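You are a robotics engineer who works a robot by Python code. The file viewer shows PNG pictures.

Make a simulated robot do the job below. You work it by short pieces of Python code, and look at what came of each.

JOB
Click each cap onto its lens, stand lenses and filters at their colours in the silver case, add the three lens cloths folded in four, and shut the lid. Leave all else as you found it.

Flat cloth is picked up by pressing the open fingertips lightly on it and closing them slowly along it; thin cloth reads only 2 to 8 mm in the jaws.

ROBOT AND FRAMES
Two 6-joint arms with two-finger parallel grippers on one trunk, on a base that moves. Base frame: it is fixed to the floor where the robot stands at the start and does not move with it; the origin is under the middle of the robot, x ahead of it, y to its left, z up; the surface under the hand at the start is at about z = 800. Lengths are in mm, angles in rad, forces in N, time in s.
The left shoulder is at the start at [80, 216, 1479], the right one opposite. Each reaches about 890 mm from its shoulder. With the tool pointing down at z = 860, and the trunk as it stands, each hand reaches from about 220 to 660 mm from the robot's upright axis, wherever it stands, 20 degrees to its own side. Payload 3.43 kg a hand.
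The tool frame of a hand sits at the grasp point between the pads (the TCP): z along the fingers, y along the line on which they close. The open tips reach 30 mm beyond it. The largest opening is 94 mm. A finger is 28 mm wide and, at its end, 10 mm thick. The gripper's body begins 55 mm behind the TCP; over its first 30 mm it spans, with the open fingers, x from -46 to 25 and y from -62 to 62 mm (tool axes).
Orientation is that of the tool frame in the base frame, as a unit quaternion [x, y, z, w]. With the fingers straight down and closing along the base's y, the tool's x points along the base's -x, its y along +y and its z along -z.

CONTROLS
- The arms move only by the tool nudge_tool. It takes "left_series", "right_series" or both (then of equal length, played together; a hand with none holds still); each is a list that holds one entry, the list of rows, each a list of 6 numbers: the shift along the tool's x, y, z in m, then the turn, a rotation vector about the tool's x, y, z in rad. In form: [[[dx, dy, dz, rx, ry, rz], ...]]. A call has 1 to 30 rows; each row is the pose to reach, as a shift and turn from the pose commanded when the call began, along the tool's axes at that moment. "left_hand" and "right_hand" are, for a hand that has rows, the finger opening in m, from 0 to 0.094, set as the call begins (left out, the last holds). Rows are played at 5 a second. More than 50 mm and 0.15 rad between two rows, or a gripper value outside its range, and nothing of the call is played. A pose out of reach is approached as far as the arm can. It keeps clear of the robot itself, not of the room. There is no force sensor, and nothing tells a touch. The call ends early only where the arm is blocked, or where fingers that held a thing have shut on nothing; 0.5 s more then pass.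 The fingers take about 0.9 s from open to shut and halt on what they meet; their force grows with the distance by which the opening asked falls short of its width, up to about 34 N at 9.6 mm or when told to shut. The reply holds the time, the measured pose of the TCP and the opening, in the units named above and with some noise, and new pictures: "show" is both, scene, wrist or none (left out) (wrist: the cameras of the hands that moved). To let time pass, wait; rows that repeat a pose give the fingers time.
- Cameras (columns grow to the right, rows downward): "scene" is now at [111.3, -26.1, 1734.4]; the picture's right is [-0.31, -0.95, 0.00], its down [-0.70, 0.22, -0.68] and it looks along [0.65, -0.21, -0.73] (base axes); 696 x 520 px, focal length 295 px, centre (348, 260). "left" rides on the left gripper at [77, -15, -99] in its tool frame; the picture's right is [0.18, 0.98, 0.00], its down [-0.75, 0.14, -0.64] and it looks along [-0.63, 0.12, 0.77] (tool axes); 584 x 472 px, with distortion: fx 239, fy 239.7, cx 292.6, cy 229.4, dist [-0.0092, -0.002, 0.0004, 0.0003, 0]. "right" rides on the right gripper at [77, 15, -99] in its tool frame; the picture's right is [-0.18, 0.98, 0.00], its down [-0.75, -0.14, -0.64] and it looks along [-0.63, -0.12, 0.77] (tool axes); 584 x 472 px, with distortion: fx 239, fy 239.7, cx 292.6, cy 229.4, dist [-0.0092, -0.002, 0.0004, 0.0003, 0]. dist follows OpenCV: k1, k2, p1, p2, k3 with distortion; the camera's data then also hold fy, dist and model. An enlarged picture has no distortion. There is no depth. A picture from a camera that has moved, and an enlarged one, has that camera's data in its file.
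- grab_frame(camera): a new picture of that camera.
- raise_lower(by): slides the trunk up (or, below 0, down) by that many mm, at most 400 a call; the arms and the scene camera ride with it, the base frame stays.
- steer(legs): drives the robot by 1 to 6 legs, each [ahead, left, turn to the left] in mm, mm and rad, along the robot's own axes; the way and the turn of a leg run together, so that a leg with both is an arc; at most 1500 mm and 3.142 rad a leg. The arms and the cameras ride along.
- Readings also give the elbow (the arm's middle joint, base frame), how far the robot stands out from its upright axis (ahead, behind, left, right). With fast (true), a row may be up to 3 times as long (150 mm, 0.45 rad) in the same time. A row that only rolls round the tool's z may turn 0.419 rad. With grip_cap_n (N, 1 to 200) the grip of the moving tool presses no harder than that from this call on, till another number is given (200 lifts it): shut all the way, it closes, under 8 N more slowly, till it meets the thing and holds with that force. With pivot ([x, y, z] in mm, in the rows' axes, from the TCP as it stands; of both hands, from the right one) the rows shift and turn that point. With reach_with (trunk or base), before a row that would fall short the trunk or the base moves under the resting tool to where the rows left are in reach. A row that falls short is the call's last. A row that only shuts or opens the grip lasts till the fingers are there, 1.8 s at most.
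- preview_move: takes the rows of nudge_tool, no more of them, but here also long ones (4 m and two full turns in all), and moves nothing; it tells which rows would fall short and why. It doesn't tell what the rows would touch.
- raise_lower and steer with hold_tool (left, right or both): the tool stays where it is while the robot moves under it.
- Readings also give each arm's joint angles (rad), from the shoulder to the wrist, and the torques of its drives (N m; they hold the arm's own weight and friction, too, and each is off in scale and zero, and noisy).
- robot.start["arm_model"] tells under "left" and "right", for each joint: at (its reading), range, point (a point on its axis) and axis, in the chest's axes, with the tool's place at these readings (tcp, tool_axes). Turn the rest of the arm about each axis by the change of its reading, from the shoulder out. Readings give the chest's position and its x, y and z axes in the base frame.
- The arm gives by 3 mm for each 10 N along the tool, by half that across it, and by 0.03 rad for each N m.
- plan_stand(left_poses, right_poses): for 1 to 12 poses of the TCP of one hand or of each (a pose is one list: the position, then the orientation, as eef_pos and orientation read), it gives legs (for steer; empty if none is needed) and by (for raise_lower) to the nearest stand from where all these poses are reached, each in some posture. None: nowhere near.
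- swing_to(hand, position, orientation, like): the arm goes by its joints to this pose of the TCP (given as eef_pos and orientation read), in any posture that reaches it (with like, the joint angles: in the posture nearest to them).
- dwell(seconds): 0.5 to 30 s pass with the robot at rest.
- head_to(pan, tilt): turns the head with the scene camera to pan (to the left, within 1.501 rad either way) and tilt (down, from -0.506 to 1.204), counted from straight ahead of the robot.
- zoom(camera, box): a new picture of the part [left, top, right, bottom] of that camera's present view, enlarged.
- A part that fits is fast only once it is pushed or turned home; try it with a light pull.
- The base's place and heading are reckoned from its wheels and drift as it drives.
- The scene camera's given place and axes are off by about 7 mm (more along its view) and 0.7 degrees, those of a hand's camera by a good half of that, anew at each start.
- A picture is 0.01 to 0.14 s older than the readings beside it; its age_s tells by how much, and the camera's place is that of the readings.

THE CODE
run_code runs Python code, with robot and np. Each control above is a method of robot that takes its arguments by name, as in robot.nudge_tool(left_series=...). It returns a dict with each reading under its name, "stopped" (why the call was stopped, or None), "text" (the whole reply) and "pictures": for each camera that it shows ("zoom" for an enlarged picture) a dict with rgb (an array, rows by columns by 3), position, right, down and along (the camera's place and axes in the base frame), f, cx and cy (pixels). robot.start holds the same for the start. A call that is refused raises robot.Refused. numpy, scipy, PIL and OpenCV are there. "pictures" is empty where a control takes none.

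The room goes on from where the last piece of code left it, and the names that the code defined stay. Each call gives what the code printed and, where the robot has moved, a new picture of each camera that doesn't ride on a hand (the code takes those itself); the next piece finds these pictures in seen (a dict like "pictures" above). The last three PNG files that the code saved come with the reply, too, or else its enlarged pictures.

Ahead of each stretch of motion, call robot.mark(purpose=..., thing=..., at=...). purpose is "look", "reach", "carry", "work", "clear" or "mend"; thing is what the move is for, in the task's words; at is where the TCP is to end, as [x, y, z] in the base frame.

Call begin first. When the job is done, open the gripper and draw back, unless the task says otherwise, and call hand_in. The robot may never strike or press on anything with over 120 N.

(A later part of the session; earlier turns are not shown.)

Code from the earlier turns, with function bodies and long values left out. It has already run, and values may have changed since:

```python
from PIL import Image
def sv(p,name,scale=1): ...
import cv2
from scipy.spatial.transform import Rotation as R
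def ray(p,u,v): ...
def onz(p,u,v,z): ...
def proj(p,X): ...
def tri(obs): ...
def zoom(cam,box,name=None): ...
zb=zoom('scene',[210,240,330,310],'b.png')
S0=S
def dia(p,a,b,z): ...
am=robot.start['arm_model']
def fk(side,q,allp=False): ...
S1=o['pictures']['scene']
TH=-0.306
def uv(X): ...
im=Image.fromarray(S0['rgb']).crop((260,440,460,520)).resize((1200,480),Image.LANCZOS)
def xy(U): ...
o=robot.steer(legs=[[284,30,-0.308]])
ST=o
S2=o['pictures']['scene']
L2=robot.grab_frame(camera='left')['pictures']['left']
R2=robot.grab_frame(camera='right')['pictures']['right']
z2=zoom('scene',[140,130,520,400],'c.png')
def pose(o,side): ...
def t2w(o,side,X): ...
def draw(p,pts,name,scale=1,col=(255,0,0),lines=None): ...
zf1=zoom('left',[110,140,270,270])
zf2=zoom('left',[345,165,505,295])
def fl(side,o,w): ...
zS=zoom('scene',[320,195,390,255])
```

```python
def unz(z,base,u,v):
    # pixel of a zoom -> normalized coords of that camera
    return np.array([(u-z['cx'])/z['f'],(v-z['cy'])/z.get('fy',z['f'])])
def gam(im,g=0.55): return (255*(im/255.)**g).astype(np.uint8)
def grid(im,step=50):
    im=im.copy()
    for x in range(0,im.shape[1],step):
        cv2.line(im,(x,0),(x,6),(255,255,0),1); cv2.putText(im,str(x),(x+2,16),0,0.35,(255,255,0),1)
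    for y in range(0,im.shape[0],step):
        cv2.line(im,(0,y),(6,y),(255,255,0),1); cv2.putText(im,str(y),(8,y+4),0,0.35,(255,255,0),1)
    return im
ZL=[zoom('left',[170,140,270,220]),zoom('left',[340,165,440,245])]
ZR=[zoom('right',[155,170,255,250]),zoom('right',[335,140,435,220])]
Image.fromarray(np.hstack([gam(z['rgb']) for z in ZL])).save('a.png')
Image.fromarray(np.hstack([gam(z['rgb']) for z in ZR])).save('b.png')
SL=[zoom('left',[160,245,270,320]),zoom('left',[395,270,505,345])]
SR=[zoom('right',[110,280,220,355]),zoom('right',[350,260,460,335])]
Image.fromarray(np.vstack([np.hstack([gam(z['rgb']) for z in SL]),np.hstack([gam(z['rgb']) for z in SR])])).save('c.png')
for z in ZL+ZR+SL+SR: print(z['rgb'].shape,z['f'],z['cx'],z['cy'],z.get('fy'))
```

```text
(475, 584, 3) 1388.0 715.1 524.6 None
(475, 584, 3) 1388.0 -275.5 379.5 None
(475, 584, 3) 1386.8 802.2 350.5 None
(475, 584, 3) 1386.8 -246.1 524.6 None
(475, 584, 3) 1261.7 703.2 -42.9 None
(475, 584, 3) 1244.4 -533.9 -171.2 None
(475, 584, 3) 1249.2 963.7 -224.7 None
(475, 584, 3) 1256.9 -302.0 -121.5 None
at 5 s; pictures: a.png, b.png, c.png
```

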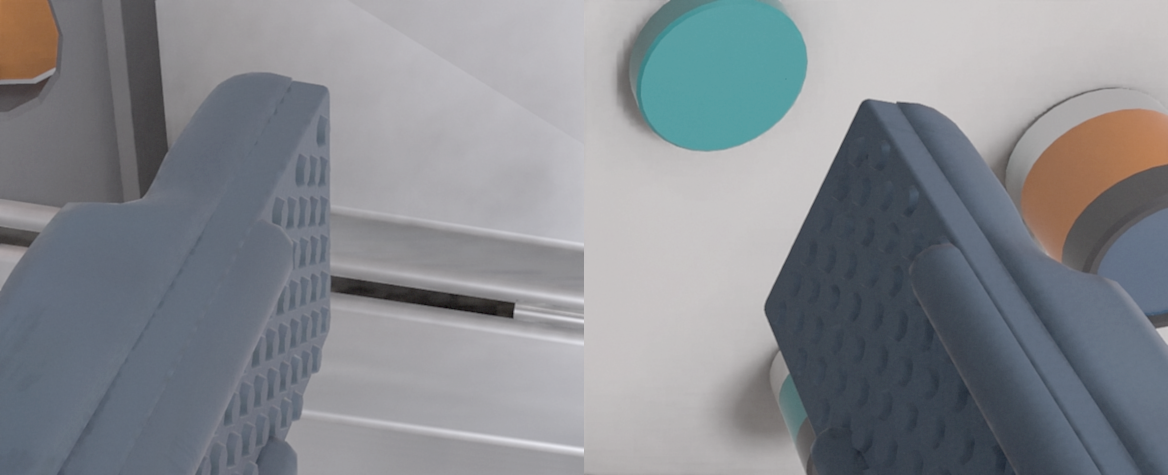

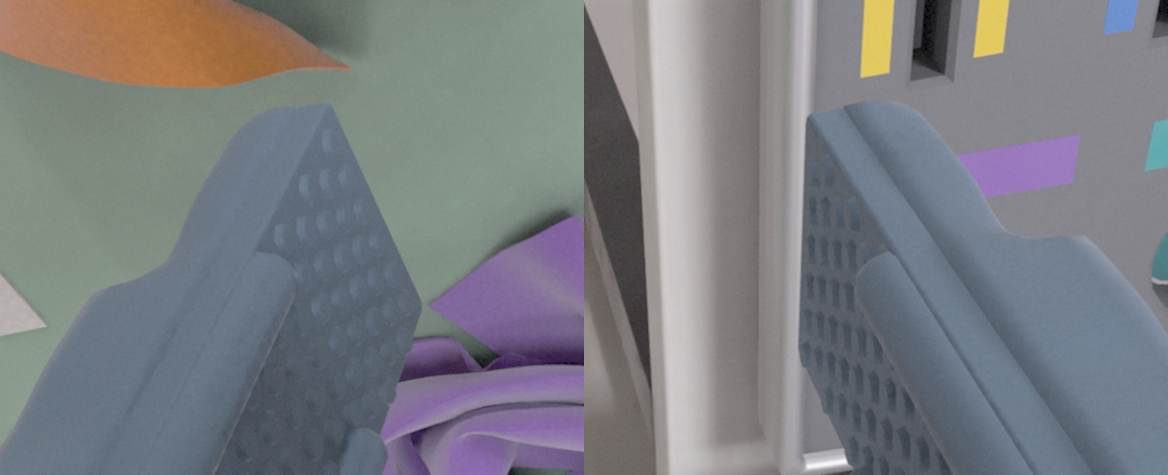

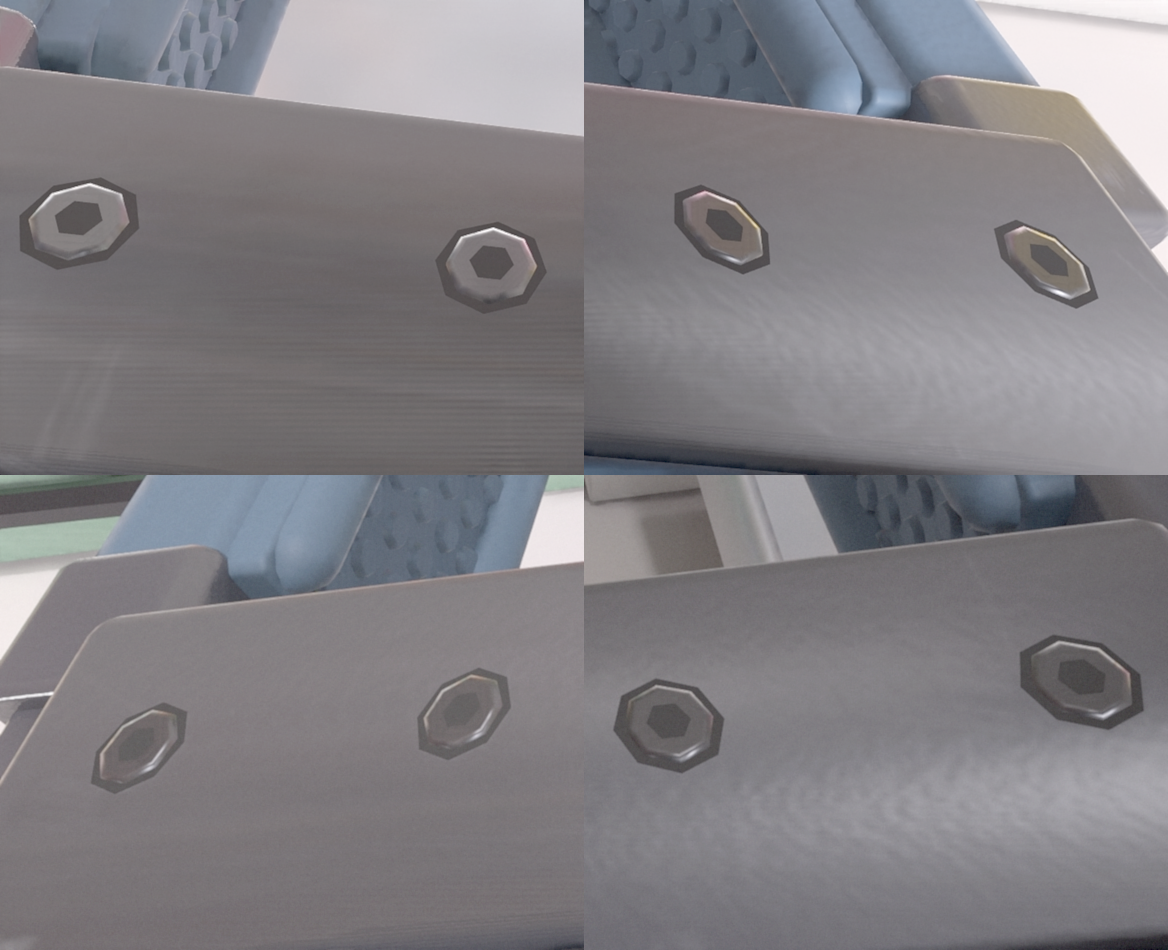

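```python
zLc=zoom('left',[0,0,200,170]); zRc=zoom('right',[370,50,584,210]); zSc=zoom('scene',[375,232,455,292])
def blobs(z,minarea=150,cmin=35):
    im=cv2.GaussianBlur(z['rgb'].astype(np.float32),(0,0),0.8)
    ch=im.max(2)-im.min(2)
    m=(ch>cmin).astype(np.uint8)
    n,lab,st,cen=cv2.connectedComponentsWithStats(m)
    out=[]
    for i in range(1,n):
        if st[i,4]<minarea: continue
        mm=lab==i; col=np.median(im[mm],0); h=cv2.cvtColor(np.uint8([[col]]),cv2.COLOR_RGB2HSV)[0,0]
        out.append((i,cen[i],st[i,4],h,mm))
    return out,ch
for z,nm in ((zLc,'a'),(zRc,'b'),(zSc,'c')):
    sv(z,nm+'.png')
    bl,ch=blobs(z)
    print(nm)
    for b in bl: print('  ',b[1],b[2],b[3],uv(onz(z,*b[1],840)))
```

```text
a
   [ 44.6 105.4] 3081 [ 23 205 200] [ 765.4 -182.7  840. ]
   [126.7 121.6] 2932 [111 178 169] [ 765.2 -157.1  840. ]
   [198.  135.7] 2836 [110 179 170] [ 765.1 -134.3  840. ]
   [276.3 151. ] 2399 [ 60 133 132] [ 764.8 -108.7  840. ]
   [344.4 164.3] 2307 [ 60 132 129] [764.6 -85.8 840. ]
   [419.3 179.3] 2506 [  1 188 164] [764.4 -60.2 840. ]
   [484.4 192. ] 2401 [  1 187 151] [764.2 -37.3 840. ]
   [  7.3 157.6] 474 [ 23 202 199] [ 784.  -204.5  840. ]
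   [110.8 266.1] 4346 [133 142 144] [ 815.5 -185.9  840. ]
   [287.1 296.9] 3970 [ 92 168 123] [ 815.  -121.4  840. ]
   [454.3 326. ] 3840 [ 11 202 168] [814.4 -56.8 840. ]
   [169.5 341.5] 1103 [133 139  79] [ 842.2 -176.3  840. ]
   [327.9 366.6] 2413 [ 93 164  73] [ 841.3 -113.6  840. ]
   [478.4 390.4] 4165 [ 11 201  94] [840.3 -51.2 840. ]
b
   [466.3 173. ] 1869 [  1 181 155] [765.2 -61.  840. ]
   [405.  184.6] 1832 [  1 180 167] [765.1 -83.8 840. ]
   [337.5 197.2] 1492 [ 60 124 132] [ 765.1 -109.6  840. ]
   [278.8 208.2] 1463 [ 60 125 135] [ 765.  -132.4  840. ]
   [214.1 220.4] 1669 [111 169 174] [ 765.  -158.2  840. ]
   [157.9 230.9] 1619 [111 168 173] [ 764.9 -181.2  840. ]
   [ 95.9 242.6] 1599 [ 22 191 207] [ 764.9 -207.   840. ]
   [ 42.  252.8] 1546 [ 22 192 205] [ 764.9 -230.   840. ]
   [367.3 299. ] 2911 [ 11 197 170] [815.3 -80.6 840. ]
   [218.8 324. ] 2511 [ 92 160 126] [ 815.2 -145.4  840. ]
   [328.  350.3] 2119 [ 11 195  90] [839.8 -89.7 840. ]
   [103.9 343.2] 1197 [133 138 148] [ 815. -198.  840.]
   [188.8 373.6] 1061 [ 93 153  75] [ 840.3 -154.1  840. ]
c
   [153.3 174. ] 5359 [ 11 203  73] [843.8 -78.4 840. ]
   [326.5 175.3] 2761 [ 94 170  60] [ 842.8 -145.7  840. ]
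   [498.  172.9] 1653 [131 145  65] [ 843.5 -212.6  840. ]
   [337.3 232.8] 3751 [ 93 173 100] [ 817.7 -147.2  840. ]
   [512.4 231.8] 3769 [132 149 118] [ 817.7 -214.6  840. ]
   [162.3 234. ] 3899 [ 11 201 132] [817.5 -79.9 840. ]
   [386.7 352.7] 1917 [111 184 140] [ 766.9 -160.3  840. ]
   [450.  352.2] 1903 [111 185 139] [ 767.  -184.1  840. ]
   [521.3 352. ] 1903 [ 23 206 160] [ 766.9 -210.9  840. ]
   [584.7 351.6] 1912 [ 24 210 158] [ 766.9 -234.7  840. ]
   [117.8 354.4] 1795 [  1 191 119] [766.8 -59.3 840. ]
   [181.  354.2] 1830 [  0 190 129] [766.8 -83.  840. ]
   [252.2 353.5] 1606 [ 62 138 102] [ 766.9 -109.8  840. ]
   [315.5 353.3] 1625 [ 62 138 105] [ 766.8 -133.6  840. ]
at 5 s; pictures: a.png, b.png, c.png
```

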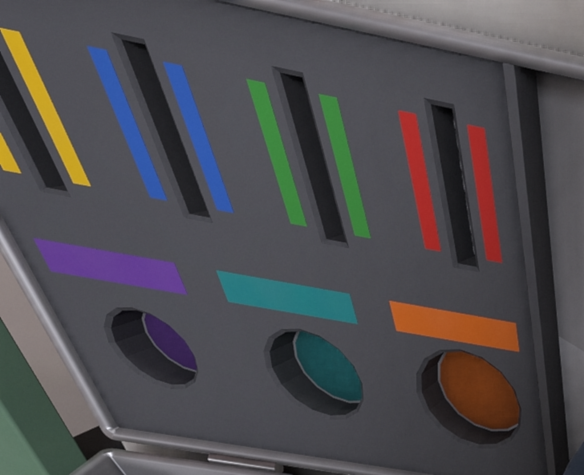

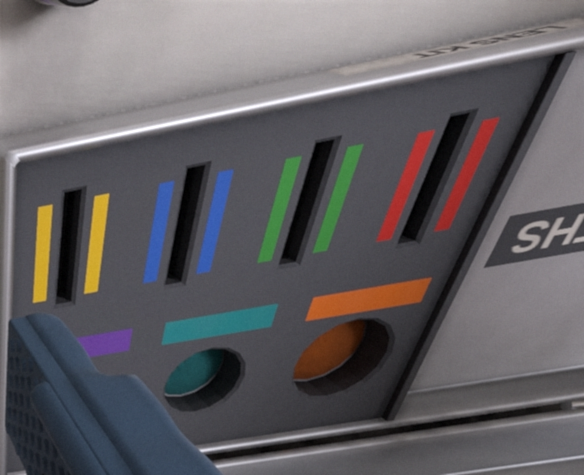

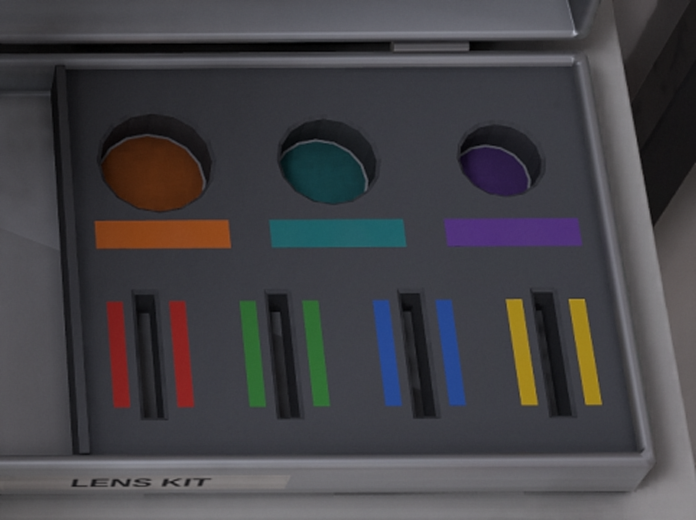

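```python
zA=zoom('scene',[230,205,330,305],'a.png')
zB=zoom('left',[290,110,500,260],'b.png')
zC=zoom('right',[330,0,470,110]); zD=zoom('scene',[410,275,470,350])
zE=zoom('left',[480,60,584,140]); zF=zoom('left',[500,220,584,290])
a=np.zeros((1000,1280,3),np.uint8); a[:475,:584]=zC['rgb']; a[:520,584:]=zD['rgb']; a[525:,:584]=zE['rgb']; a[525:,584:584+584]=zF['rgb']
Image.fromarray(a).save('c.png')
```

```text
at 5 s; pictures: a.png, b.png, c.png
```

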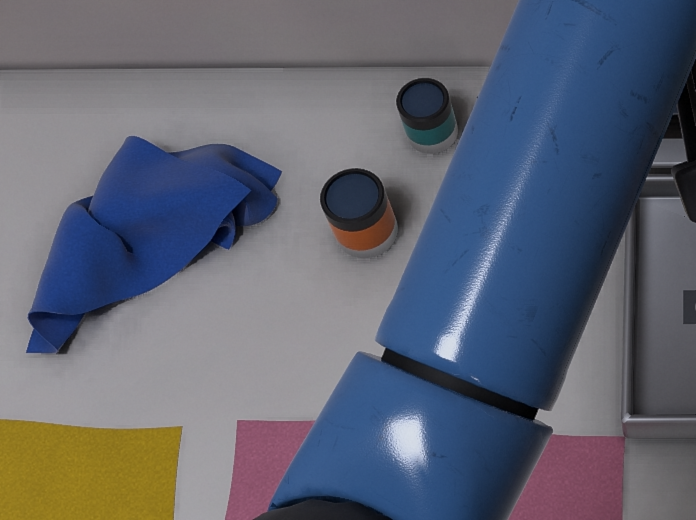

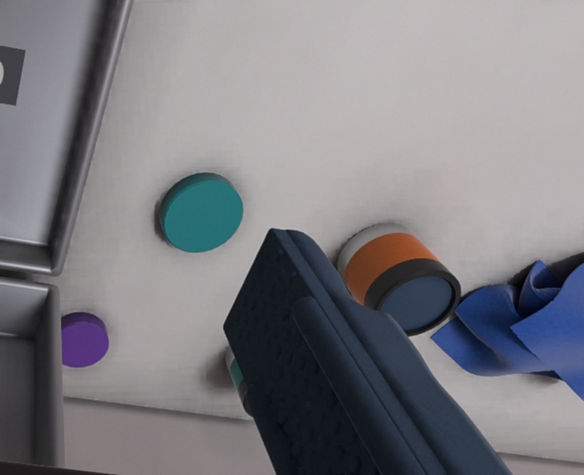

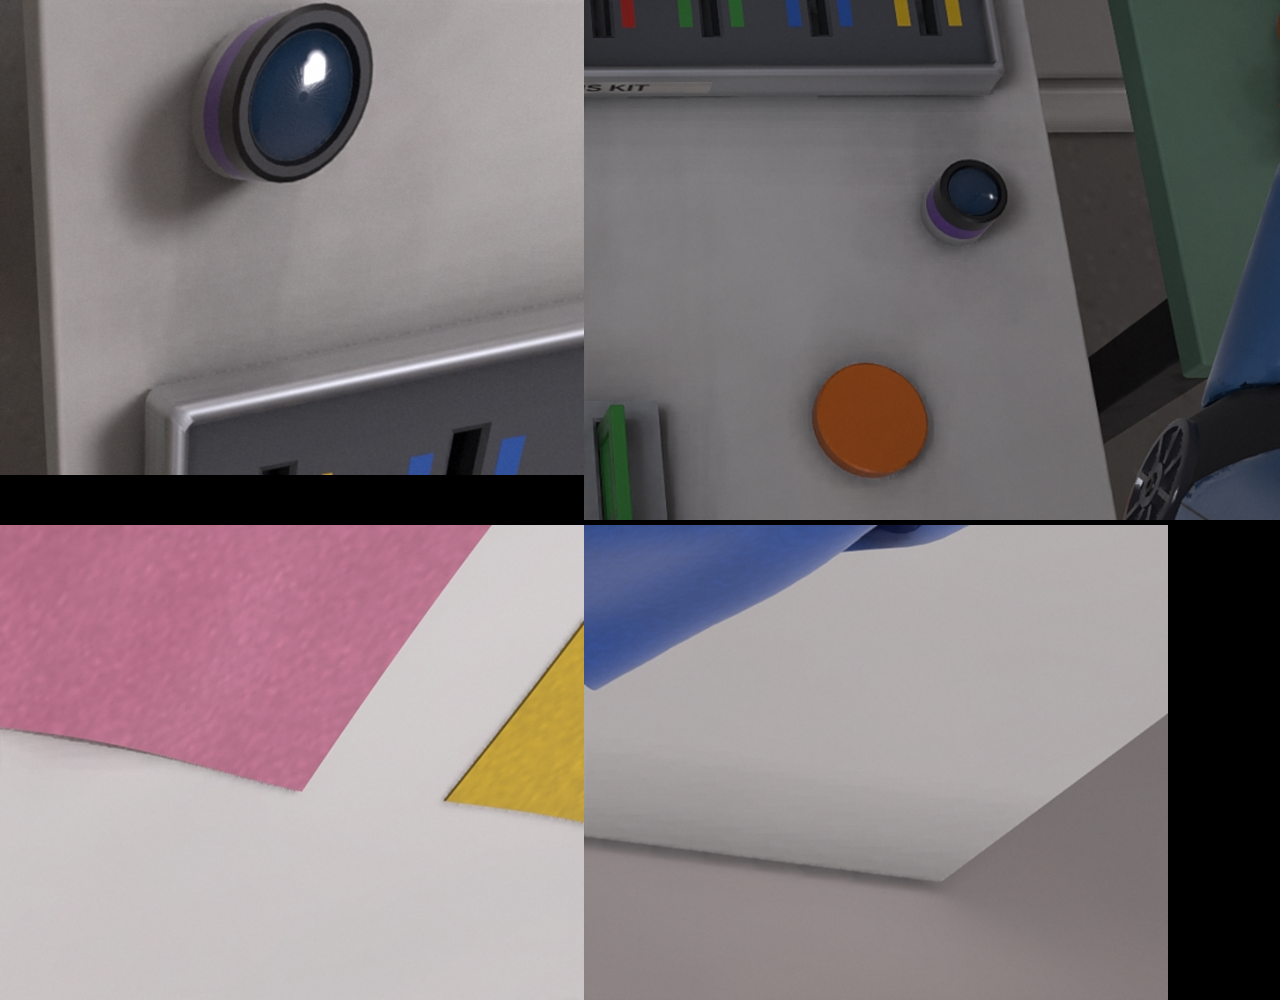

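```python
from scipy.optimize import least_squares
def barcen(z,mm,ch,zp=840):
    d=cv2.dilate(mm.astype(np.uint8),np.ones((5,5),np.uint8))>0
    ring=(cv2.dilate(mm.astype(np.uint8),np.ones((9,9),np.uint8))>0)&~d
    bg=np.median(ch[ring]); fg=np.median(ch[mm])
    w=np.clip(((ch-bg)/(fg-bg)-0.2)/0.6,0,1)*d
    vv,uu=np.nonzero(w>0); ww=w[vv,uu]
    D=np.array(z['along'])[None]+((uu-z['cx'])/z['f'])[:,None]*np.array(z['right'])[None]+((vv-z['cy'])/z['f'])[:,None]*np.array(z['down'])[None]
    t=(zp-z['position'][2])/D[:,2]; P=np.array(z['position'])[None]+D*t[:,None]
    ww=ww*np.abs(t)**3
    return proj(z,(P*ww[:,None]).sum(0)/ww.sum())
BARS={'r1':(767,-60),'r2':(767,-83),'g1':(767,-110),'g2':(767,-133),'b1':(767,-160),'b2':(767,-183),'y1':(767,-210),'y2':(767,-233),'O':(817,-80),'T':(817,-146),'P':(817,-213)}
OBS=[]  # (pic, cam, id, u, v, sigma_mrad, view)
def addbars(z,cam,names,view):
    bl,ch=blobs(z); bl=[b for b in bl]
    for nm,idx in names.items():
        c=barcen(z,bl[idx][4],ch); OBS.append((z,cam,nm,c[0],c[1],0.5,view))
addbars(zLc,'left',dict(y1=0,b2=1,b1=2,g2=3,g1=4,r2=5,r1=6,P=8,T=9,O=10),'L2')
addbars(zRc,'right',dict(r1=0,r2=1,g1=2,g2=3,b1=4,b2=5,y1=6,y2=7,O=8,T=9),'R2')
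addbars(zSc,'scene',dict(T=3,P=4,O=5,b1=6,b2=7,y1=8,y2=9,r1=10,r2=11,g1=12,g2=13),'S2')
OBS+=[(zA,'scene','pinkFL',238,420,1,'S2'),(zE,'left','pinkFL',302,791-525,1,'L2'),
(zA,'scene','yelFR',182,426,1,'S2'),(zE,'left','yelFR',445,800-525,1,'L2'),
(z2,'scene','tBL',91,175,2,'S2'),(zF,'left','tBL',942-584,881-525,1,'L2'),
(zA,'scene','blueC1',282,172,1,'S2'),(zB,'left','blueC1',431,338,1.5,'L2'),
(zA,'scene','blueC2',250,189,1,'S2'),(zB,'left','blueC2',510,328,1.5,'L2'),
(zA,'scene','olens',353,193,1,'S2'),(zf2,'left','olens',520/1.5,245/1.5,2,'L2'),
(zD,'scene','plens',973-584,189.5,1,'S2'),(zC,'right','plens',304,95,1.5,'R2')]
# tool-fixed observations: (pic, cam, reading, hand, id, u, v, sigma)
TOBS=[]
for z,cam,i,u,v in [(ZL[0],'left','t+-',329,86),(ZL[0],'left','t--',330,333),(ZL[1],'left','t++',279,99),(ZL[1],'left','t-+',180,309),
 (ZR[0],'right','t+-',330,102),(ZR[0],'right','t--',422,308),(ZR[1],'right','t++',223,116),(ZR[1],'right','t-+',215,358)]:
    TOBS.append((z,cam,ST,cam,i,u,v,1.5))
for z,cam,i,u,v in [(SL[0],'left','s-2',78.5,218),(SL[0],'left','s-1',491.5,263),(SL[1],'left','s+1',140,225),(SL[1],'left','s+2',464.5,260.5),
 (SR[0],'right','s-2',138,270),(SR[0],'right','s-1',462,235),(SR[1],'right','s+1',84.5,245.5),(SR[1],'right','s+2',497.5,202)]:
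    TOBS.append((z,cam,ST,cam,i,u,v,1.0))
TOBS+=[(zS,'scene',ST,'left','s-1',474/1.5,454/1.5,1.5),(zS,'scene',ST,'left','s-2',567/1.5,454/1.5,1.5)]
CORR={c:np.zeros(6) for c in ('scene','left','right')}
def fix(p,cam,c=None,extra=None):
    c=CORR[cam] if c is None else c
    if extra is not None: c=c+extra
    M=np.array([p['right'],p['down'],p['along']],float).T
    U,_,Vt=np.linalg.svd(M); M=U@Vt
    M2=M@R.from_rotvec(c[3:]).as_matrix()
    q=dict(p); q['position']=np.array(p['position'])+M@c[:3]; q['right'],q['down'],q['along']=M2.T
    return q
G0=np.array([14,0.5,30, 20,-50,17,38.])  # tip half width, pad offset, tip z, screw x,z,y1,y2
GS=np.array([0.5,1.0,0.5,20,20,20,20.])
def toolpt(i,g,w):
    if i[0]=='t': return np.array([(1 if i[1]=='+' else -1)*g[0],(1 if i[2]=='+' else -1)*(w/2+g[1]),g[2]])
    return np.array([g[3],(1 if i[1]=='+' else -1)*(g[5] if i[2]=='1' else g[6]),g[4]])
PTS={}; PLANES={'foam':list(BARS),'table':['pinkFL','yelFR','tBL']}; PZ={'foam':840.,'table':805.}; GEO=G0.copy()
def BA(verbose=True):
    global GEO
    ids=sorted({o[2] for o in OBS}); views=sorted({o[6] for o in OBS if o[1]!='scene'})
    for i in ids:
        if i not in PTS:
            ob=[(fix(o[0],o[1]),o[3],o[4]) for o in OBS if o[2]==i]
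            PTS[i]=tri(ob)[0] if len(ob)>1 else onz(*ob[0],830)
    pl=list(PZ)
    x0=np.r_[CORR['scene'],CORR['left'],CORR['right'],GEO,[PZ[k] for k in pl],np.zeros(6*len(views)),np.concatenate([PTS[i] for i in ids])]
    n0=25+len(pl); n1=n0+6*len(views)
    def un(x):
        return dict(scene=x[0:6],left=x[6:12],right=x[12:18]),x[18:25],dict(zip(pl,x[25:n0])),{v:x[n0+6*k:n0+6*k+6] for k,v in enumerate(views)},{i:x[n1+3*k:n1+3*k+3] for k,i in enumerate(ids)}
    def res(x,det=False):
        C,g,pz,V,P=un(x); r=[]; cache={}
        for z,cam,i,u,v,s,vw in OBS:
            k=(id(z))
            if k not in cache: cache[k]=fix(z,cam,C[cam],V.get(vw))
            e=(proj(cache[k],P[i])-[u,v])/z['f']*1000/s; r+=list(e)
            if det and np.abs(e).max()>2.5: print('  res',cam,vw,i,e)
        for z,cam,o,h,i,u,v,s in TOBS:
            e=(proj(fix(z,cam,C[cam]),t2w(o,h,toolpt(i,g,o[h+'_gripper_width'])))-[u,v])/z['f']*1000/s; r+=list(e)
            if det and np.abs(e).max()>2.5: print('  tres',cam,i,e)
        r+=list(C['scene']/[6,6,10,.01,.01,.01])
        for c in ('left','right'): r+=list(C[c]/[4,4,6,.007,.007,.007])
        r+=list((g-G0)/GS)
        for v in V.values(): r+=list(v/[.4,.4,.4,.0015,.0015,.0015])
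        for k in pl:
            for i in PLANES[k]:
                if i in P: r.append((P[i][2]-pz[k])/(0.2 if k=='foam' else 0.7))
        return np.array(r)
    sc=np.r_[np.tile([1,1,1,.003,.003,.003],3),np.ones(7+len(pl)),np.tile([1,1,1,.003,.003,.003],len(views)),np.ones(3*len(ids))]
    s=least_squares(res,x0,x_scale=sc,loss='soft_l1',f_scale=2.0,max_nfev=30)
    C,g,pz,V,P=un(s.x); CORR.update(C); GEO=g; PZ.update(pz); PTS.update(P)
    cov=np.linalg.inv(s.jac.T@s.jac); sd=np.sqrt(np.diag(cov)); Cs,gs,pzs,_,Ps=un(sd)
    if verbose:
        r=res(s.x,True); print('rms',np.sqrt((r**2).mean()))
        for c in C: print(c,C[c][:3],C[c][3:]*1000,'+-',Cs[c][:3],Cs[c][3:]*1000)
        print('geo',g,'planes',{k:(round(pz[k],1),round(pzs[k],1)) for k in pz})
        for i in ids: print(i,uv(P[i]),Ps[i])
import time; t=time.time(); BA(); print(time.time()-t)
```

```text
res scene S2 O [-3.  -0.5]
  res scene S2 y2 [-3.7  0.1]
  res scene S2 blueC1 [ 4.3 -0.3]
  res scene S2 blueC2 [3.5 0.4]
  res scene S2 olens [5.3 0.5]
  res scene S2 plens [ 7.9 -0.2]
rms 1.9631684397112605
scene [-6.2 -2.4 12.2] [-4.7 -0.7  4.4] +- [3.6 3.7 5. ] [4.2 4.3 1.9]
left [-6.6  2.5 -3.3] [-2.2 -2.6  5.6] +- [0.3 0.7 2.7] [3. 2. 1.]
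right [-1.1 -1.8 -3.3] [-7.   3.2  1.7] +- [0.2 0.7 2.7] [3.1 1.6 1.2]
geo [ 14.4   2.8  30.1  24.7 -66.7  23.2  42.2] planes {'foam': (np.float64(827.6), np.float64(3.4)), 'table': (np.float64(822.4), np.float64(4.5))}
O [821.1 -71.8 827.4] [1.8 0.9 3.5]
P [ 821.3 -208.   827.4] [1.7 1.5 3.5]
T [ 821.2 -139.8  827.5] [1.7 1.2 3.5]
b1 [ 769.8 -153.4  827.6] [1.6 1.2 3.4]
b2 [ 769.8 -177.4  827.6] [1.6 1.3 3.4]
blueC1 [902.5 350.6 835.3] [6.4 5.  7.5]
blueC2 [873.6 362.2 861.1] [4.7 4.3 5.7]
g1 [ 769.6 -102.3  827.5] [1.6 1.  3.4]
g2 [ 769.6 -126.3  827.6] [1.6 1.1 3.4]
olens [857.9 289.4 881.4] [6.6 5.3 8.4]
pinkFL [733.2 366.3 822.4] [2.1 3.2 4.4]
plens [ 662.2 -224.   845.9] [1.6 1.7 4.9]
r1 [769.5 -51.2 827.3] [1.6 0.8 3.5]
r2 [769.5 -75.3 827.4] [1.6 0.9 3.4]
tBL [992.3 649.8 823. ] [5.6 5.7 4.5]
y1 [ 769.9 -204.4  827.6] [1.6 1.4 3.5]
y2 [ 771.4 -227.3  823.6] [1.9 1.5 4.1]
yelFR [729.3 399.6 822. ] [2.1 3.5 4.4]
2.7381532192230225
at 5 s; pictures: none, as the robot has not moved
```

```python
import inspect
src=None
_ls=least_squares
def least_squares(f,x0,**k):
    k['max_nfev']=300
    s=_ls(f,x0,**k); print('status',s.status,s.nfev,s.cost); return s
BA()
for z,cam,o,h,i,u,v,s in TOBS:
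    print(cam,i,(proj(fix(z,cam),t2w(o,h,toolpt(i,GEO,94)))-[u,v])/z['f']*1000)
```

```text
status 2 26 9.1366290127009
rms 0.3277927168143903
scene [-4.   1.1  2.2] [-1.2 -7.8  2.1] +- [3.2 3.3 3.2] [3.7 3.6 1.6]
left [-5.4  2.2  1.9] [ 0.9 -8.6  7.2] +- [0.3 0.6 2.2] [2.8 1.7 0.9]
right [-1.6 -1.8  2. ] [-1.7  6.   1.3] +- [0.2 0.6 2.2] [2.8 1.5 1. ]
geo [ 13.9   1.1  30.   24.7 -64.4  21.8  39.7] planes {'foam': (np.float64(826.2), np.float64(2.5)), 'table': (np.float64(801.0), np.float64(3.4))}
O [821.9 -69.9 826.1] [1.4 0.5 2.5]
P [ 821.7 -205.6  826.1] [1.4 0.8 2.5]
T [ 821.8 -137.8  826.1] [1.4 0.6 2.5]
b1 [ 770.8 -151.1  826.2] [1.3 0.6 2.5]
b2 [ 770.8 -175.1  826.2] [1.3 0.6 2.5]
blueC1 [923.5 374.4 802.4] [3.4 2.5 4.2]
blueC2 [890.  383.7 834.3] [2.9 2.5 3.7]
g1 [ 770.8 -100.1  826.2] [1.3 0.5 2.5]
g2 [ 770.8 -124.1  826.2] [1.3 0.5 2.5]
olens [876.  310.2 850.8] [2.8 2.  3.8]
pinkFL [738.6 381.4 801.2] [1.7 2.4 3.4]
plens [ 664.4 -218.7  836.1] [1.2 0.7 2.9]
r1 [770.9 -49.2 826.1] [1.3 0.5 2.5]
r2 [770.8 -73.1 826.1] [1.3 0.5 2.5]
tBL [1011.6  675.7  800.8] [4.3 4.3 3.4]
y1 [ 770.7 -202.   826.2] [1.3 0.6 2.5]
y2 [ 770.7 -226.   826.2] [1.3 0.7 2.5]
yelFR [734.7 415.9 800.9] [1.7 2.6 3.3]
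left t+- [-0.1 -0. ]
left t-- [-0.5 -1.5]
left t++ [ 1.2 -0.6]
left t-+ [-1.2  0.7]
right t+- [-0.6  1.2]
right t-- [1.3 1.2]
right t++ [-0.4  0.3]
right t-+ [-0.6 -1.3]
left s-2 [0.1 0.1]
left s-1 [ 0.1 -0.2]
left s+1 [0.  0.4]
left s+2 [-0.1 -0. ]
right s-2 [-0.4 -0.6]
right s-1 [ 0.2 -0.2]
right s+1 [0.3 0.4]
right s+2 [-0.   0.1]
scene s-1 [0.  0.1]
scene s-2 [0.1 0. ]
at 5 s; pictures: none, as the robot has not moved
```

```python
def least_squares(f,x0,**k):
    k['max_nfev']=200
    return _ls(f,x0,**k)
zA2=zoom('scene',[345,175,465,295],'a.png')
zB2=zoom('left',[0,140,340,350],'b.png')
zC2=zoom('right',[340,190,584,390],'c.png')
```

```text
at 5 s; pictures: a.png, b.png, c.png
```

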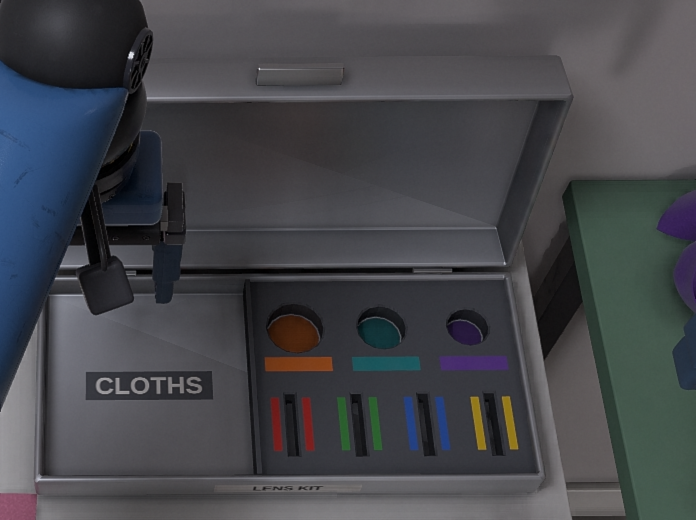

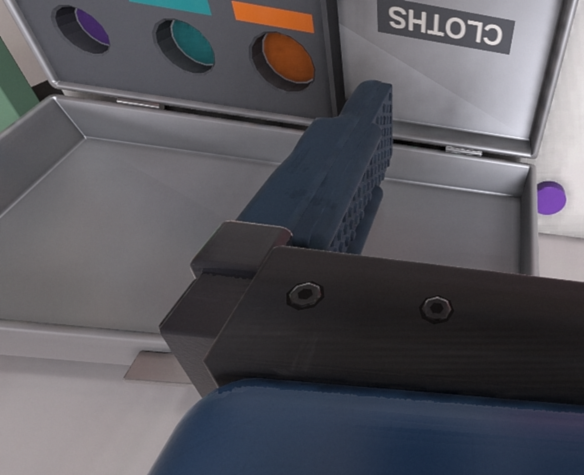

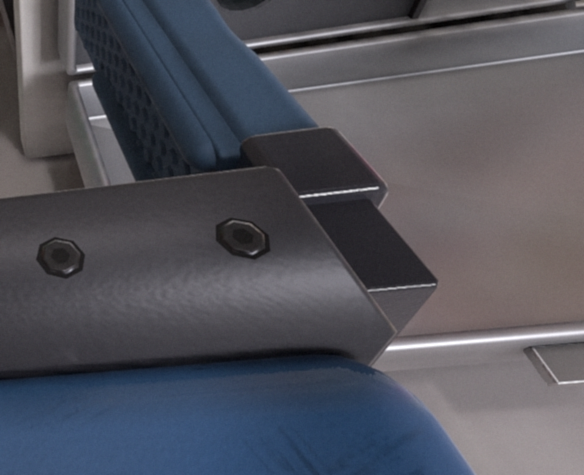

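```python
A=fix(zA2,'scene');B=fix(zB2,'left');C=fix(zC2,'right')
def T(obs): 
    X,e=tri(obs); return uv(X),e
print('tab base R',T([(B,141,352),(C,526,347)]),'tab tip R',T([(B,124,377),(C,550,385),(A,344,68)]))
print('lid inner corner BR',T([(A,497,228),(B,85,137)]))
print('lid rim BR',T([(A,510,264),(B,57,96),(C,70,82)]))
print('case rim BR',T([(A,513,274),(B,52,87),(C,68,73)]))
def onplane(p,u,v,axis,val):
    o,d=ray(p,u,v); o=uv(o); d=uv(d); return o+d*(val-o[axis])/d[axis]
for n,(a,b) in dict(FR=(541,474),FL=(37,477),BR=(513,274),divF=(258,473),divB=(247,281)).items(): print(n,uv(onz(A,a,b,830)))
print('case foot FR',uv(onz(A,540,490,801)))
for n,(a,b) in dict(rimTR=(572,97),backTR=(560,56)).items(): print(n,onplane(A,a,b,1,-252))
print('case BL',uv(onz(B,537,156,830)),'lid BL',uv(onz(B,537,166,835)))
Bb=fix(zB,'left')
print('tcap',uv(onz(Bb,203,215,811)),'pcap',uv(onz(Bb,83,345,811)))
print('tcap S',uv(onz(fix(zb,'scene'),537,277,811)),'pcap S',uv(onz(fix(zb,'scene'),610,176,811)), 'olens S',uv(onz(fix(zb,'scene'),374,230,851)))
print('tlens',uv(onz(fix(zA,'scene'),423,98,844)),'ocap',uv(onz(fix(zD,'scene'),871-584,418,811)))
Sc=fix(zSc,'scene')
for n,(a,b) in dict(O=(155,162),T=(328,162),P=(501,162),red=(150,355),green=(284,355),blue=(418,354),yel=(553,354)).items(): print(n,uv(onz(Sc,a,b,826)))
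print('well d',dia(Sc,(98,162),(213,162),826),dia(Sc,(277,162),(380,162),826),dia(Sc,(457,162),(546,162),826),'slot',dia(Sc,(133,291),(159,291),826),dia(Sc,(133,291),(139,419),826))
# wall: foot of the wall, seen between the tables
Sg=fix(S2,'scene'); print('skirting foot',uv(onz(fix(zD,'scene'),1090-584,132,0)),'top',uv(onz(fix(zD,'scene'),1090-584,80,90)))
print('table back edge',uv(onz(fix(zA,'scene'),300,68,801)))
```

```text
tab base R (array([ 949.3,  -85.7, 1006.4]), [0.1, 0.1]) tab tip R (array([ 951.8,  -86.2, 1020.2]), [0.8, 1.5, 0.8])
lid inner corner BR (array([ 943.7, -240.7,  829.4]), [0.1, 0.1])
lid rim BR (array([ 907.8, -244.4,  830.5]), [1.3, 0.9, 0.6])
case rim BR (array([ 900.4, -245.7,  829.2]), [1.6, 1.0, 0.8])
FR [ 726.8 -241.6  830. ]
FL [727.3 131.7 830. ]
BR [ 899.5 -246.9  830. ]
divF [729.2 -32.3 830. ]
divB [894.9 -33.5 830. ]
case foot FR [ 725.5 -249.3  801. ]
rimTR [ 949.6 -252.   988.6]
backTR [ 991.1 -252.   983.7]
case BL [898.  133.1 830. ] lid BL [904.8 134.3 835. ]
tcap [863.4 202.4 811. ] pcap [958.3 161.3 811. ]
tcap S [866.  201.9 811. ] pcap S [960.8 158.3 811. ] olens S [875.3 309.1 851. ]
tlens [955. 272. 844.] ocap [ 569.4 -166.6  811. ]
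O [853.9 -69.3 826. ]
T [ 853.3 -137.4  826. ]
P [ 852.7 -205.4  826. ]
red [770.4 -61.3 826. ]
green [ 770.  -112.1  826. ]
blue [ 770.  -162.8  826. ]
yel [ 769.6 -213.9  826. ]
well d 45.302738860693196 40.525565516865214 34.97417151862674 slot 9.98263090304004 53.374325007710794
skirting foot [1000.6 -614.1    0. ] top [1014.  -586.1   90. ]
table back edge [1010.9  372.3  801. ]
at 5 s; pictures: none, as the robot has not moved
```

```python
from scipy.spatial.transform import Slerp
RzT=R.from_euler('z',TH).as_matrix()
R00=np.diag([-1.,1,-1])
def ori(yaw,pitch,spin=0):   # degrees, table axes
    return R.from_euler('z',yaw,degrees=True).as_matrix()@R.from_euler('y',-pitch,degrees=True).as_matrix()@R00@R.from_euler('z',spin,degrees=True).as_matrix()
def meas(o,side):
    p,Rm=pose(o,side); return RzT.T@p,RzT.T@Rm
def chest(o):
    return RzT.T@np.array(o['chest position']),RzT.T@np.array(o['chest axes']).T
def ik(side,p,Rm,q0,ch):
    cp,cR=ch; pt=cR.T@(np.array(p)-cp); Rt=cR.T@Rm; idx=[0,1,3,4,5,6]
    rg=np.array(am[side]['range'])[idx]
    def f(x):
        q=np.zeros(7);q[idx]=x; a,b=fk(side,q)
        return np.r_[a-pt,200*R.from_matrix(b@Rt.T).as_rotvec()]
    s=_ls(f,np.clip(np.array(q0)[idx],rg[:,0]+1e-4,rg[:,1]-1e-4),bounds=(rg[:,0],rg[:,1]),max_nfev=40)
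    q=np.zeros(7);q[idx]=s.x
    return q,float(np.linalg.norm(s.fun))
def boxpts(x,y,z,st=6):
    g=[np.linspace(a,b,max(2,int(abs(b-a)/st)+1)) for a,b in (x,y,z)]
    P=np.array(np.meshgrid(*g,indexing='ij')).reshape(3,-1).T
    m=np.zeros(len(P),bool)
    for k,(a,b) in enumerate((x,y,z)): m|=np.isclose(P[:,k],a)|np.isclose(P[:,k],b)
    return P[m]
def grip_pts(side,w):
    out={}
    out['finger']=np.vstack([boxpts((-14,14),(s*w/2,s*(w/2+t)),zz,4) for s in (-1,1) for t,zz in ((11,(10,30)),(16,(-55,10)))])
    out['body']=np.vstack([boxpts((-46,25),(-48,48),(-135,-55)),boxpts((-30,25),(-w/2-15,w/2+15),(-85,-55))])
    cy=-15 if side=='left' else 15
    out['cam']=boxpts((62,100),(cy-20,cy+20),(-125,-85))
    a=np.linspace(0,2*np.pi,24,endpoint=False)
    out['wrist']=np.array([[44*np.cos(t),44*np.sin(t),z] for t in a for z in np.arange(-135,-250,-10)])
    return out
def dbox(P,c,h,Rm=np.eye(3)):
    q=np.abs((P-c)@Rm)-h; return np.linalg.norm(np.maximum(q,0),axis=1)+np.minimum(q.max(1),0)
def dcyl(P,c,r,z0,z1):
    q=np.c_[np.linalg.norm(P[:,:2]-c,axis=1)-r,np.abs(P[:,2]-(z0+z1)/2)-(z1-z0)/2]; return np.linalg.norm(np.maximum(q,0),axis=1)+np.minimum(q.max(1),0)
la=np.radians(15); LR=R.from_euler('y',la).as_matrix()
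OB={'table':lambda P:dbox(P,np.array([738,205,781]),np.array([274,472,20])),
 'wall':lambda P:1013-P[:,0],
 'case':lambda P:dbox(P,np.array([813,-57,815.5]),np.array([89,192,14.5])),
 'lid':lambda P:dbox(P,np.array([905,-57,830])+LR@np.array([22,0,89]),np.array([22,192,89]),LR),
 'tab':lambda P:dbox(P,np.array([950,-57,1012]),np.array([8,30,12])),
 'olens':lambda P:dcyl(P,np.array([876,310]),21,801,851),
 'tlens':lambda P:dcyl(P,np.array([955,272]),18,801,844),
 'plens':lambda P:dcyl(P,np.array([664,-219]),15,801,837),
 'rack':lambda P:dbox(P,np.array([540,10,826]),np.array([35,95,27])),
 'blue':lambda P:dbox(P,np.array([870,460,821]),np.array([85,90,20])),
 'green':lambda P:dbox(P,np.array([800,-900,800]),np.array([230,540,35]))}
def clear(side,p,Rm,w,skip=(),lim=25):
    out={}
    for k,G in grip_pts(side,w).items():
        P=np.array(p)+G@Rm.T
        for n,f in OB.items():
            if n in skip: continue
            d=f(P).min()
            if d<lim: out[k+'-'+n]=round(float(d),1)
    return out
ch=chest(ST); print(ch); chL=(ch[0]-[0,0,145],ch[1])
for yaw in (-55,-62,-70):
  for pit in (25,30,35):
    Rm=ori(yaw,pit); p=np.array([959,160,802.5])-Rm@np.array([14,0,30])-2*R.from_euler('z',yaw,degrees=True).apply([1,0,0])
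    q,e=ik('left',p,Rm,ST['left_joint angles'],chL)
    print(yaw,pit,clear('left',p,Rm,46,('table',)),np.round(q,2).tolist(),round(e,1))
```

```text
(array([ 271.1,   75.4, 1478.5]), array([[ 1.,  0., -0.],
       [-0.,  1., -0.],
       [ 0.,  0.,  1.]]))
-55 25 {'finger-wall': 12.7, 'finger-case': 22.0, 'finger-lid': -9.6, 'body-wall': 5.2, 'body-lid': -9.1} [-0.1, 0.62, 0.0, 0.94, 0.34, -1.28, -0.91] 0.0
-55 30 {'finger-wall': 13.4, 'finger-case': 22.0, 'finger-lid': -7.4, 'body-wall': 10.4, 'body-lid': -3.4, 'cam-olens': 19.5} [-0.07, 0.58, 0.0, 0.99, 0.42, -1.25, -0.95] 0.0
-55 35 {'finger-wall': 14.1, 'finger-case': 22.0, 'finger-lid': -6.0, 'body-wall': 15.6, 'body-lid': 2.8, 'cam-olens': 9.9} [-0.05, 0.54, 0.0, 1.02, 0.51, -1.2, -1.01] 0.0
-62 25 {'finger-wall': 12.6, 'finger-case': 23.1, 'finger-lid': -6.5, 'body-wall': 3.9, 'body-lid': -6.4} [-0.09, 0.66, 0.0, 0.87, 0.38, -1.3, -1.05] 0.0
-62 30 {'finger-wall': 13.5, 'finger-case': 23.1, 'finger-lid': -5.2, 'body-wall': 8.1, 'body-lid': -0.0, 'cam-olens': 18.3} [-0.06, 0.62, 0.0, 0.91, 0.46, -1.27, -1.1] 0.0
-62 35 {'finger-wall': 14.2, 'finger-case': 23.1, 'finger-lid': -3.5, 'body-wall': 12.4, 'body-lid': 7.9, 'cam-olens': 8.4} [-0.03, 0.59, 0.0, 0.94, 0.55, -1.24, -1.15] 0.0
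-70 25 {'finger-wall': 12.2, 'finger-case': 23.1, 'finger-lid': -2.7, 'body-wall': 3.3, 'body-lid': -2.8} [-0.08, 0.71, 0.0, 0.78, 0.41, -1.32, -1.21] 0.0
-70 30 {'finger-wall': 13.2, 'finger-case': 23.2, 'finger-lid': -1.9, 'body-wall': 6.3, 'body-lid': 4.8, 'cam-olens': 16.5} [-0.05, 0.68, 0.0, 0.81, 0.5, -1.3, -1.26] 0.0
-70 35 {'finger-wall': 14.1, 'finger-case': 23.1, 'finger-lid': -2.0, 'body-wall': 9.4, 'body-lid': 13.7, 'cam-olens': 6.4, 'cam-tlens': 21.2} [-0.02, 0.66, 0.0, 0.81, 0.59, -1.28, -1.32] 0.0
at 5 s; pictures: none, as the robot has not moved
```

```python
zz=zoom('scene',[470,195,560,275]); zc_=fix(zz,'scene')
def boxl(o,side,x,y,z):
    c=lambda a,b,d:t2w(o,side,[a,b,d]); L=[]
    for d in z: L.append([c(x[0],y[0],d),c(x[1],y[0],d),c(x[1],y[1],d),c(x[0],y[1],d),c(x[0],y[0],d)])
    for a in x:
        for b in y: L.append([c(a,b,z[0]),c(a,b,z[1])])
    return L
zc_['rgb']=gam(zc_['rgb'],0.7)
draw(zc_,[],'a.png',1.6,lines=boxl(ST,'right',(-46,25),(-48,48),(-135,-55))+boxl(ST,'right',(-14,14),(47,58),(10,30)))
zz=zoom('left',[290,195,350,245],'b.png'); zP=zz
best=[]
for yaw in range(-60,-100,-5):
  for pit in (15,20,25,30,35,40):
    for hc in (4.5,):
      Rm=ori(yaw,pit); off=(hc-1.2)/np.tan(np.radians(pit))
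      p=np.array([959,160.5,802.2])-Rm@np.array([14,0,30])-off*R.from_euler('z',yaw,degrees=True).apply([1,0,0])
      c=clear('left',p,Rm,43,('table',)); best.append((min(c.values()),yaw,pit,round(off,1),c))
for b in sorted(best,key=lambda b:-b[0])[:8]: print(b)
```

```text
(6.0, -85, 35, np.float64(4.7), {'finger-wall': 16.1, 'finger-lid': 6.0, 'body-wall': 6.6, 'cam-olens': 15.5, 'cam-tlens': 9.4, 'wrist-wall': 17.8})
(6.0, -90, 20, np.float64(9.1), {'finger-wall': 16.5, 'finger-case': 24.7, 'finger-lid': 11.1, 'body-wall': 6.0, 'body-lid': 7.3, 'wrist-wall': 10.0})
(6.0, -90, 25, np.float64(7.1), {'finger-wall': 16.5, 'finger-lid': 9.6, 'body-wall': 6.0, 'body-lid': 14.1, 'wrist-wall': 10.0})
(6.0, -90, 30, np.float64(5.7), {'finger-wall': 16.5, 'finger-lid': 8.5, 'body-wall': 6.0, 'body-lid': 21.8, 'cam-tlens': 17.0, 'wrist-wall': 10.0})
(6.0, -90, 35, np.float64(4.7), {'finger-wall': 16.5, 'finger-lid': 7.8, 'body-wall': 6.0, 'cam-tlens': 9.4, 'wrist-wall': 10.0})
(5.9, -85, 30, np.float64(5.7), {'finger-wall': 15.9, 'finger-case': 24.8, 'finger-lid': 6.8, 'body-wall': 5.9, 'body-lid': 18.7, 'cam-olens': 19.9, 'cam-tlens': 17.0, 'wrist-wall': 16.8})
(5.2, -85, 25, np.float64(7.1), {'finger-wall': 15.8, 'finger-case': 24.1, 'finger-lid': 7.7, 'body-wall': 5.2, 'body-lid': 11.1, 'wrist-wall': 15.8})
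(5.0, -80, 30, np.float64(5.7), {'finger-wall': 15.6, 'finger-case': 24.3, 'finger-lid': 5.0, 'body-wall': 6.1, 'body-lid': 15.6, 'cam-olens': 13.2, 'cam-tlens': 18.5, 'wrist-wall': 23.6})
at 5 s; pictures: a.png, b.png
```

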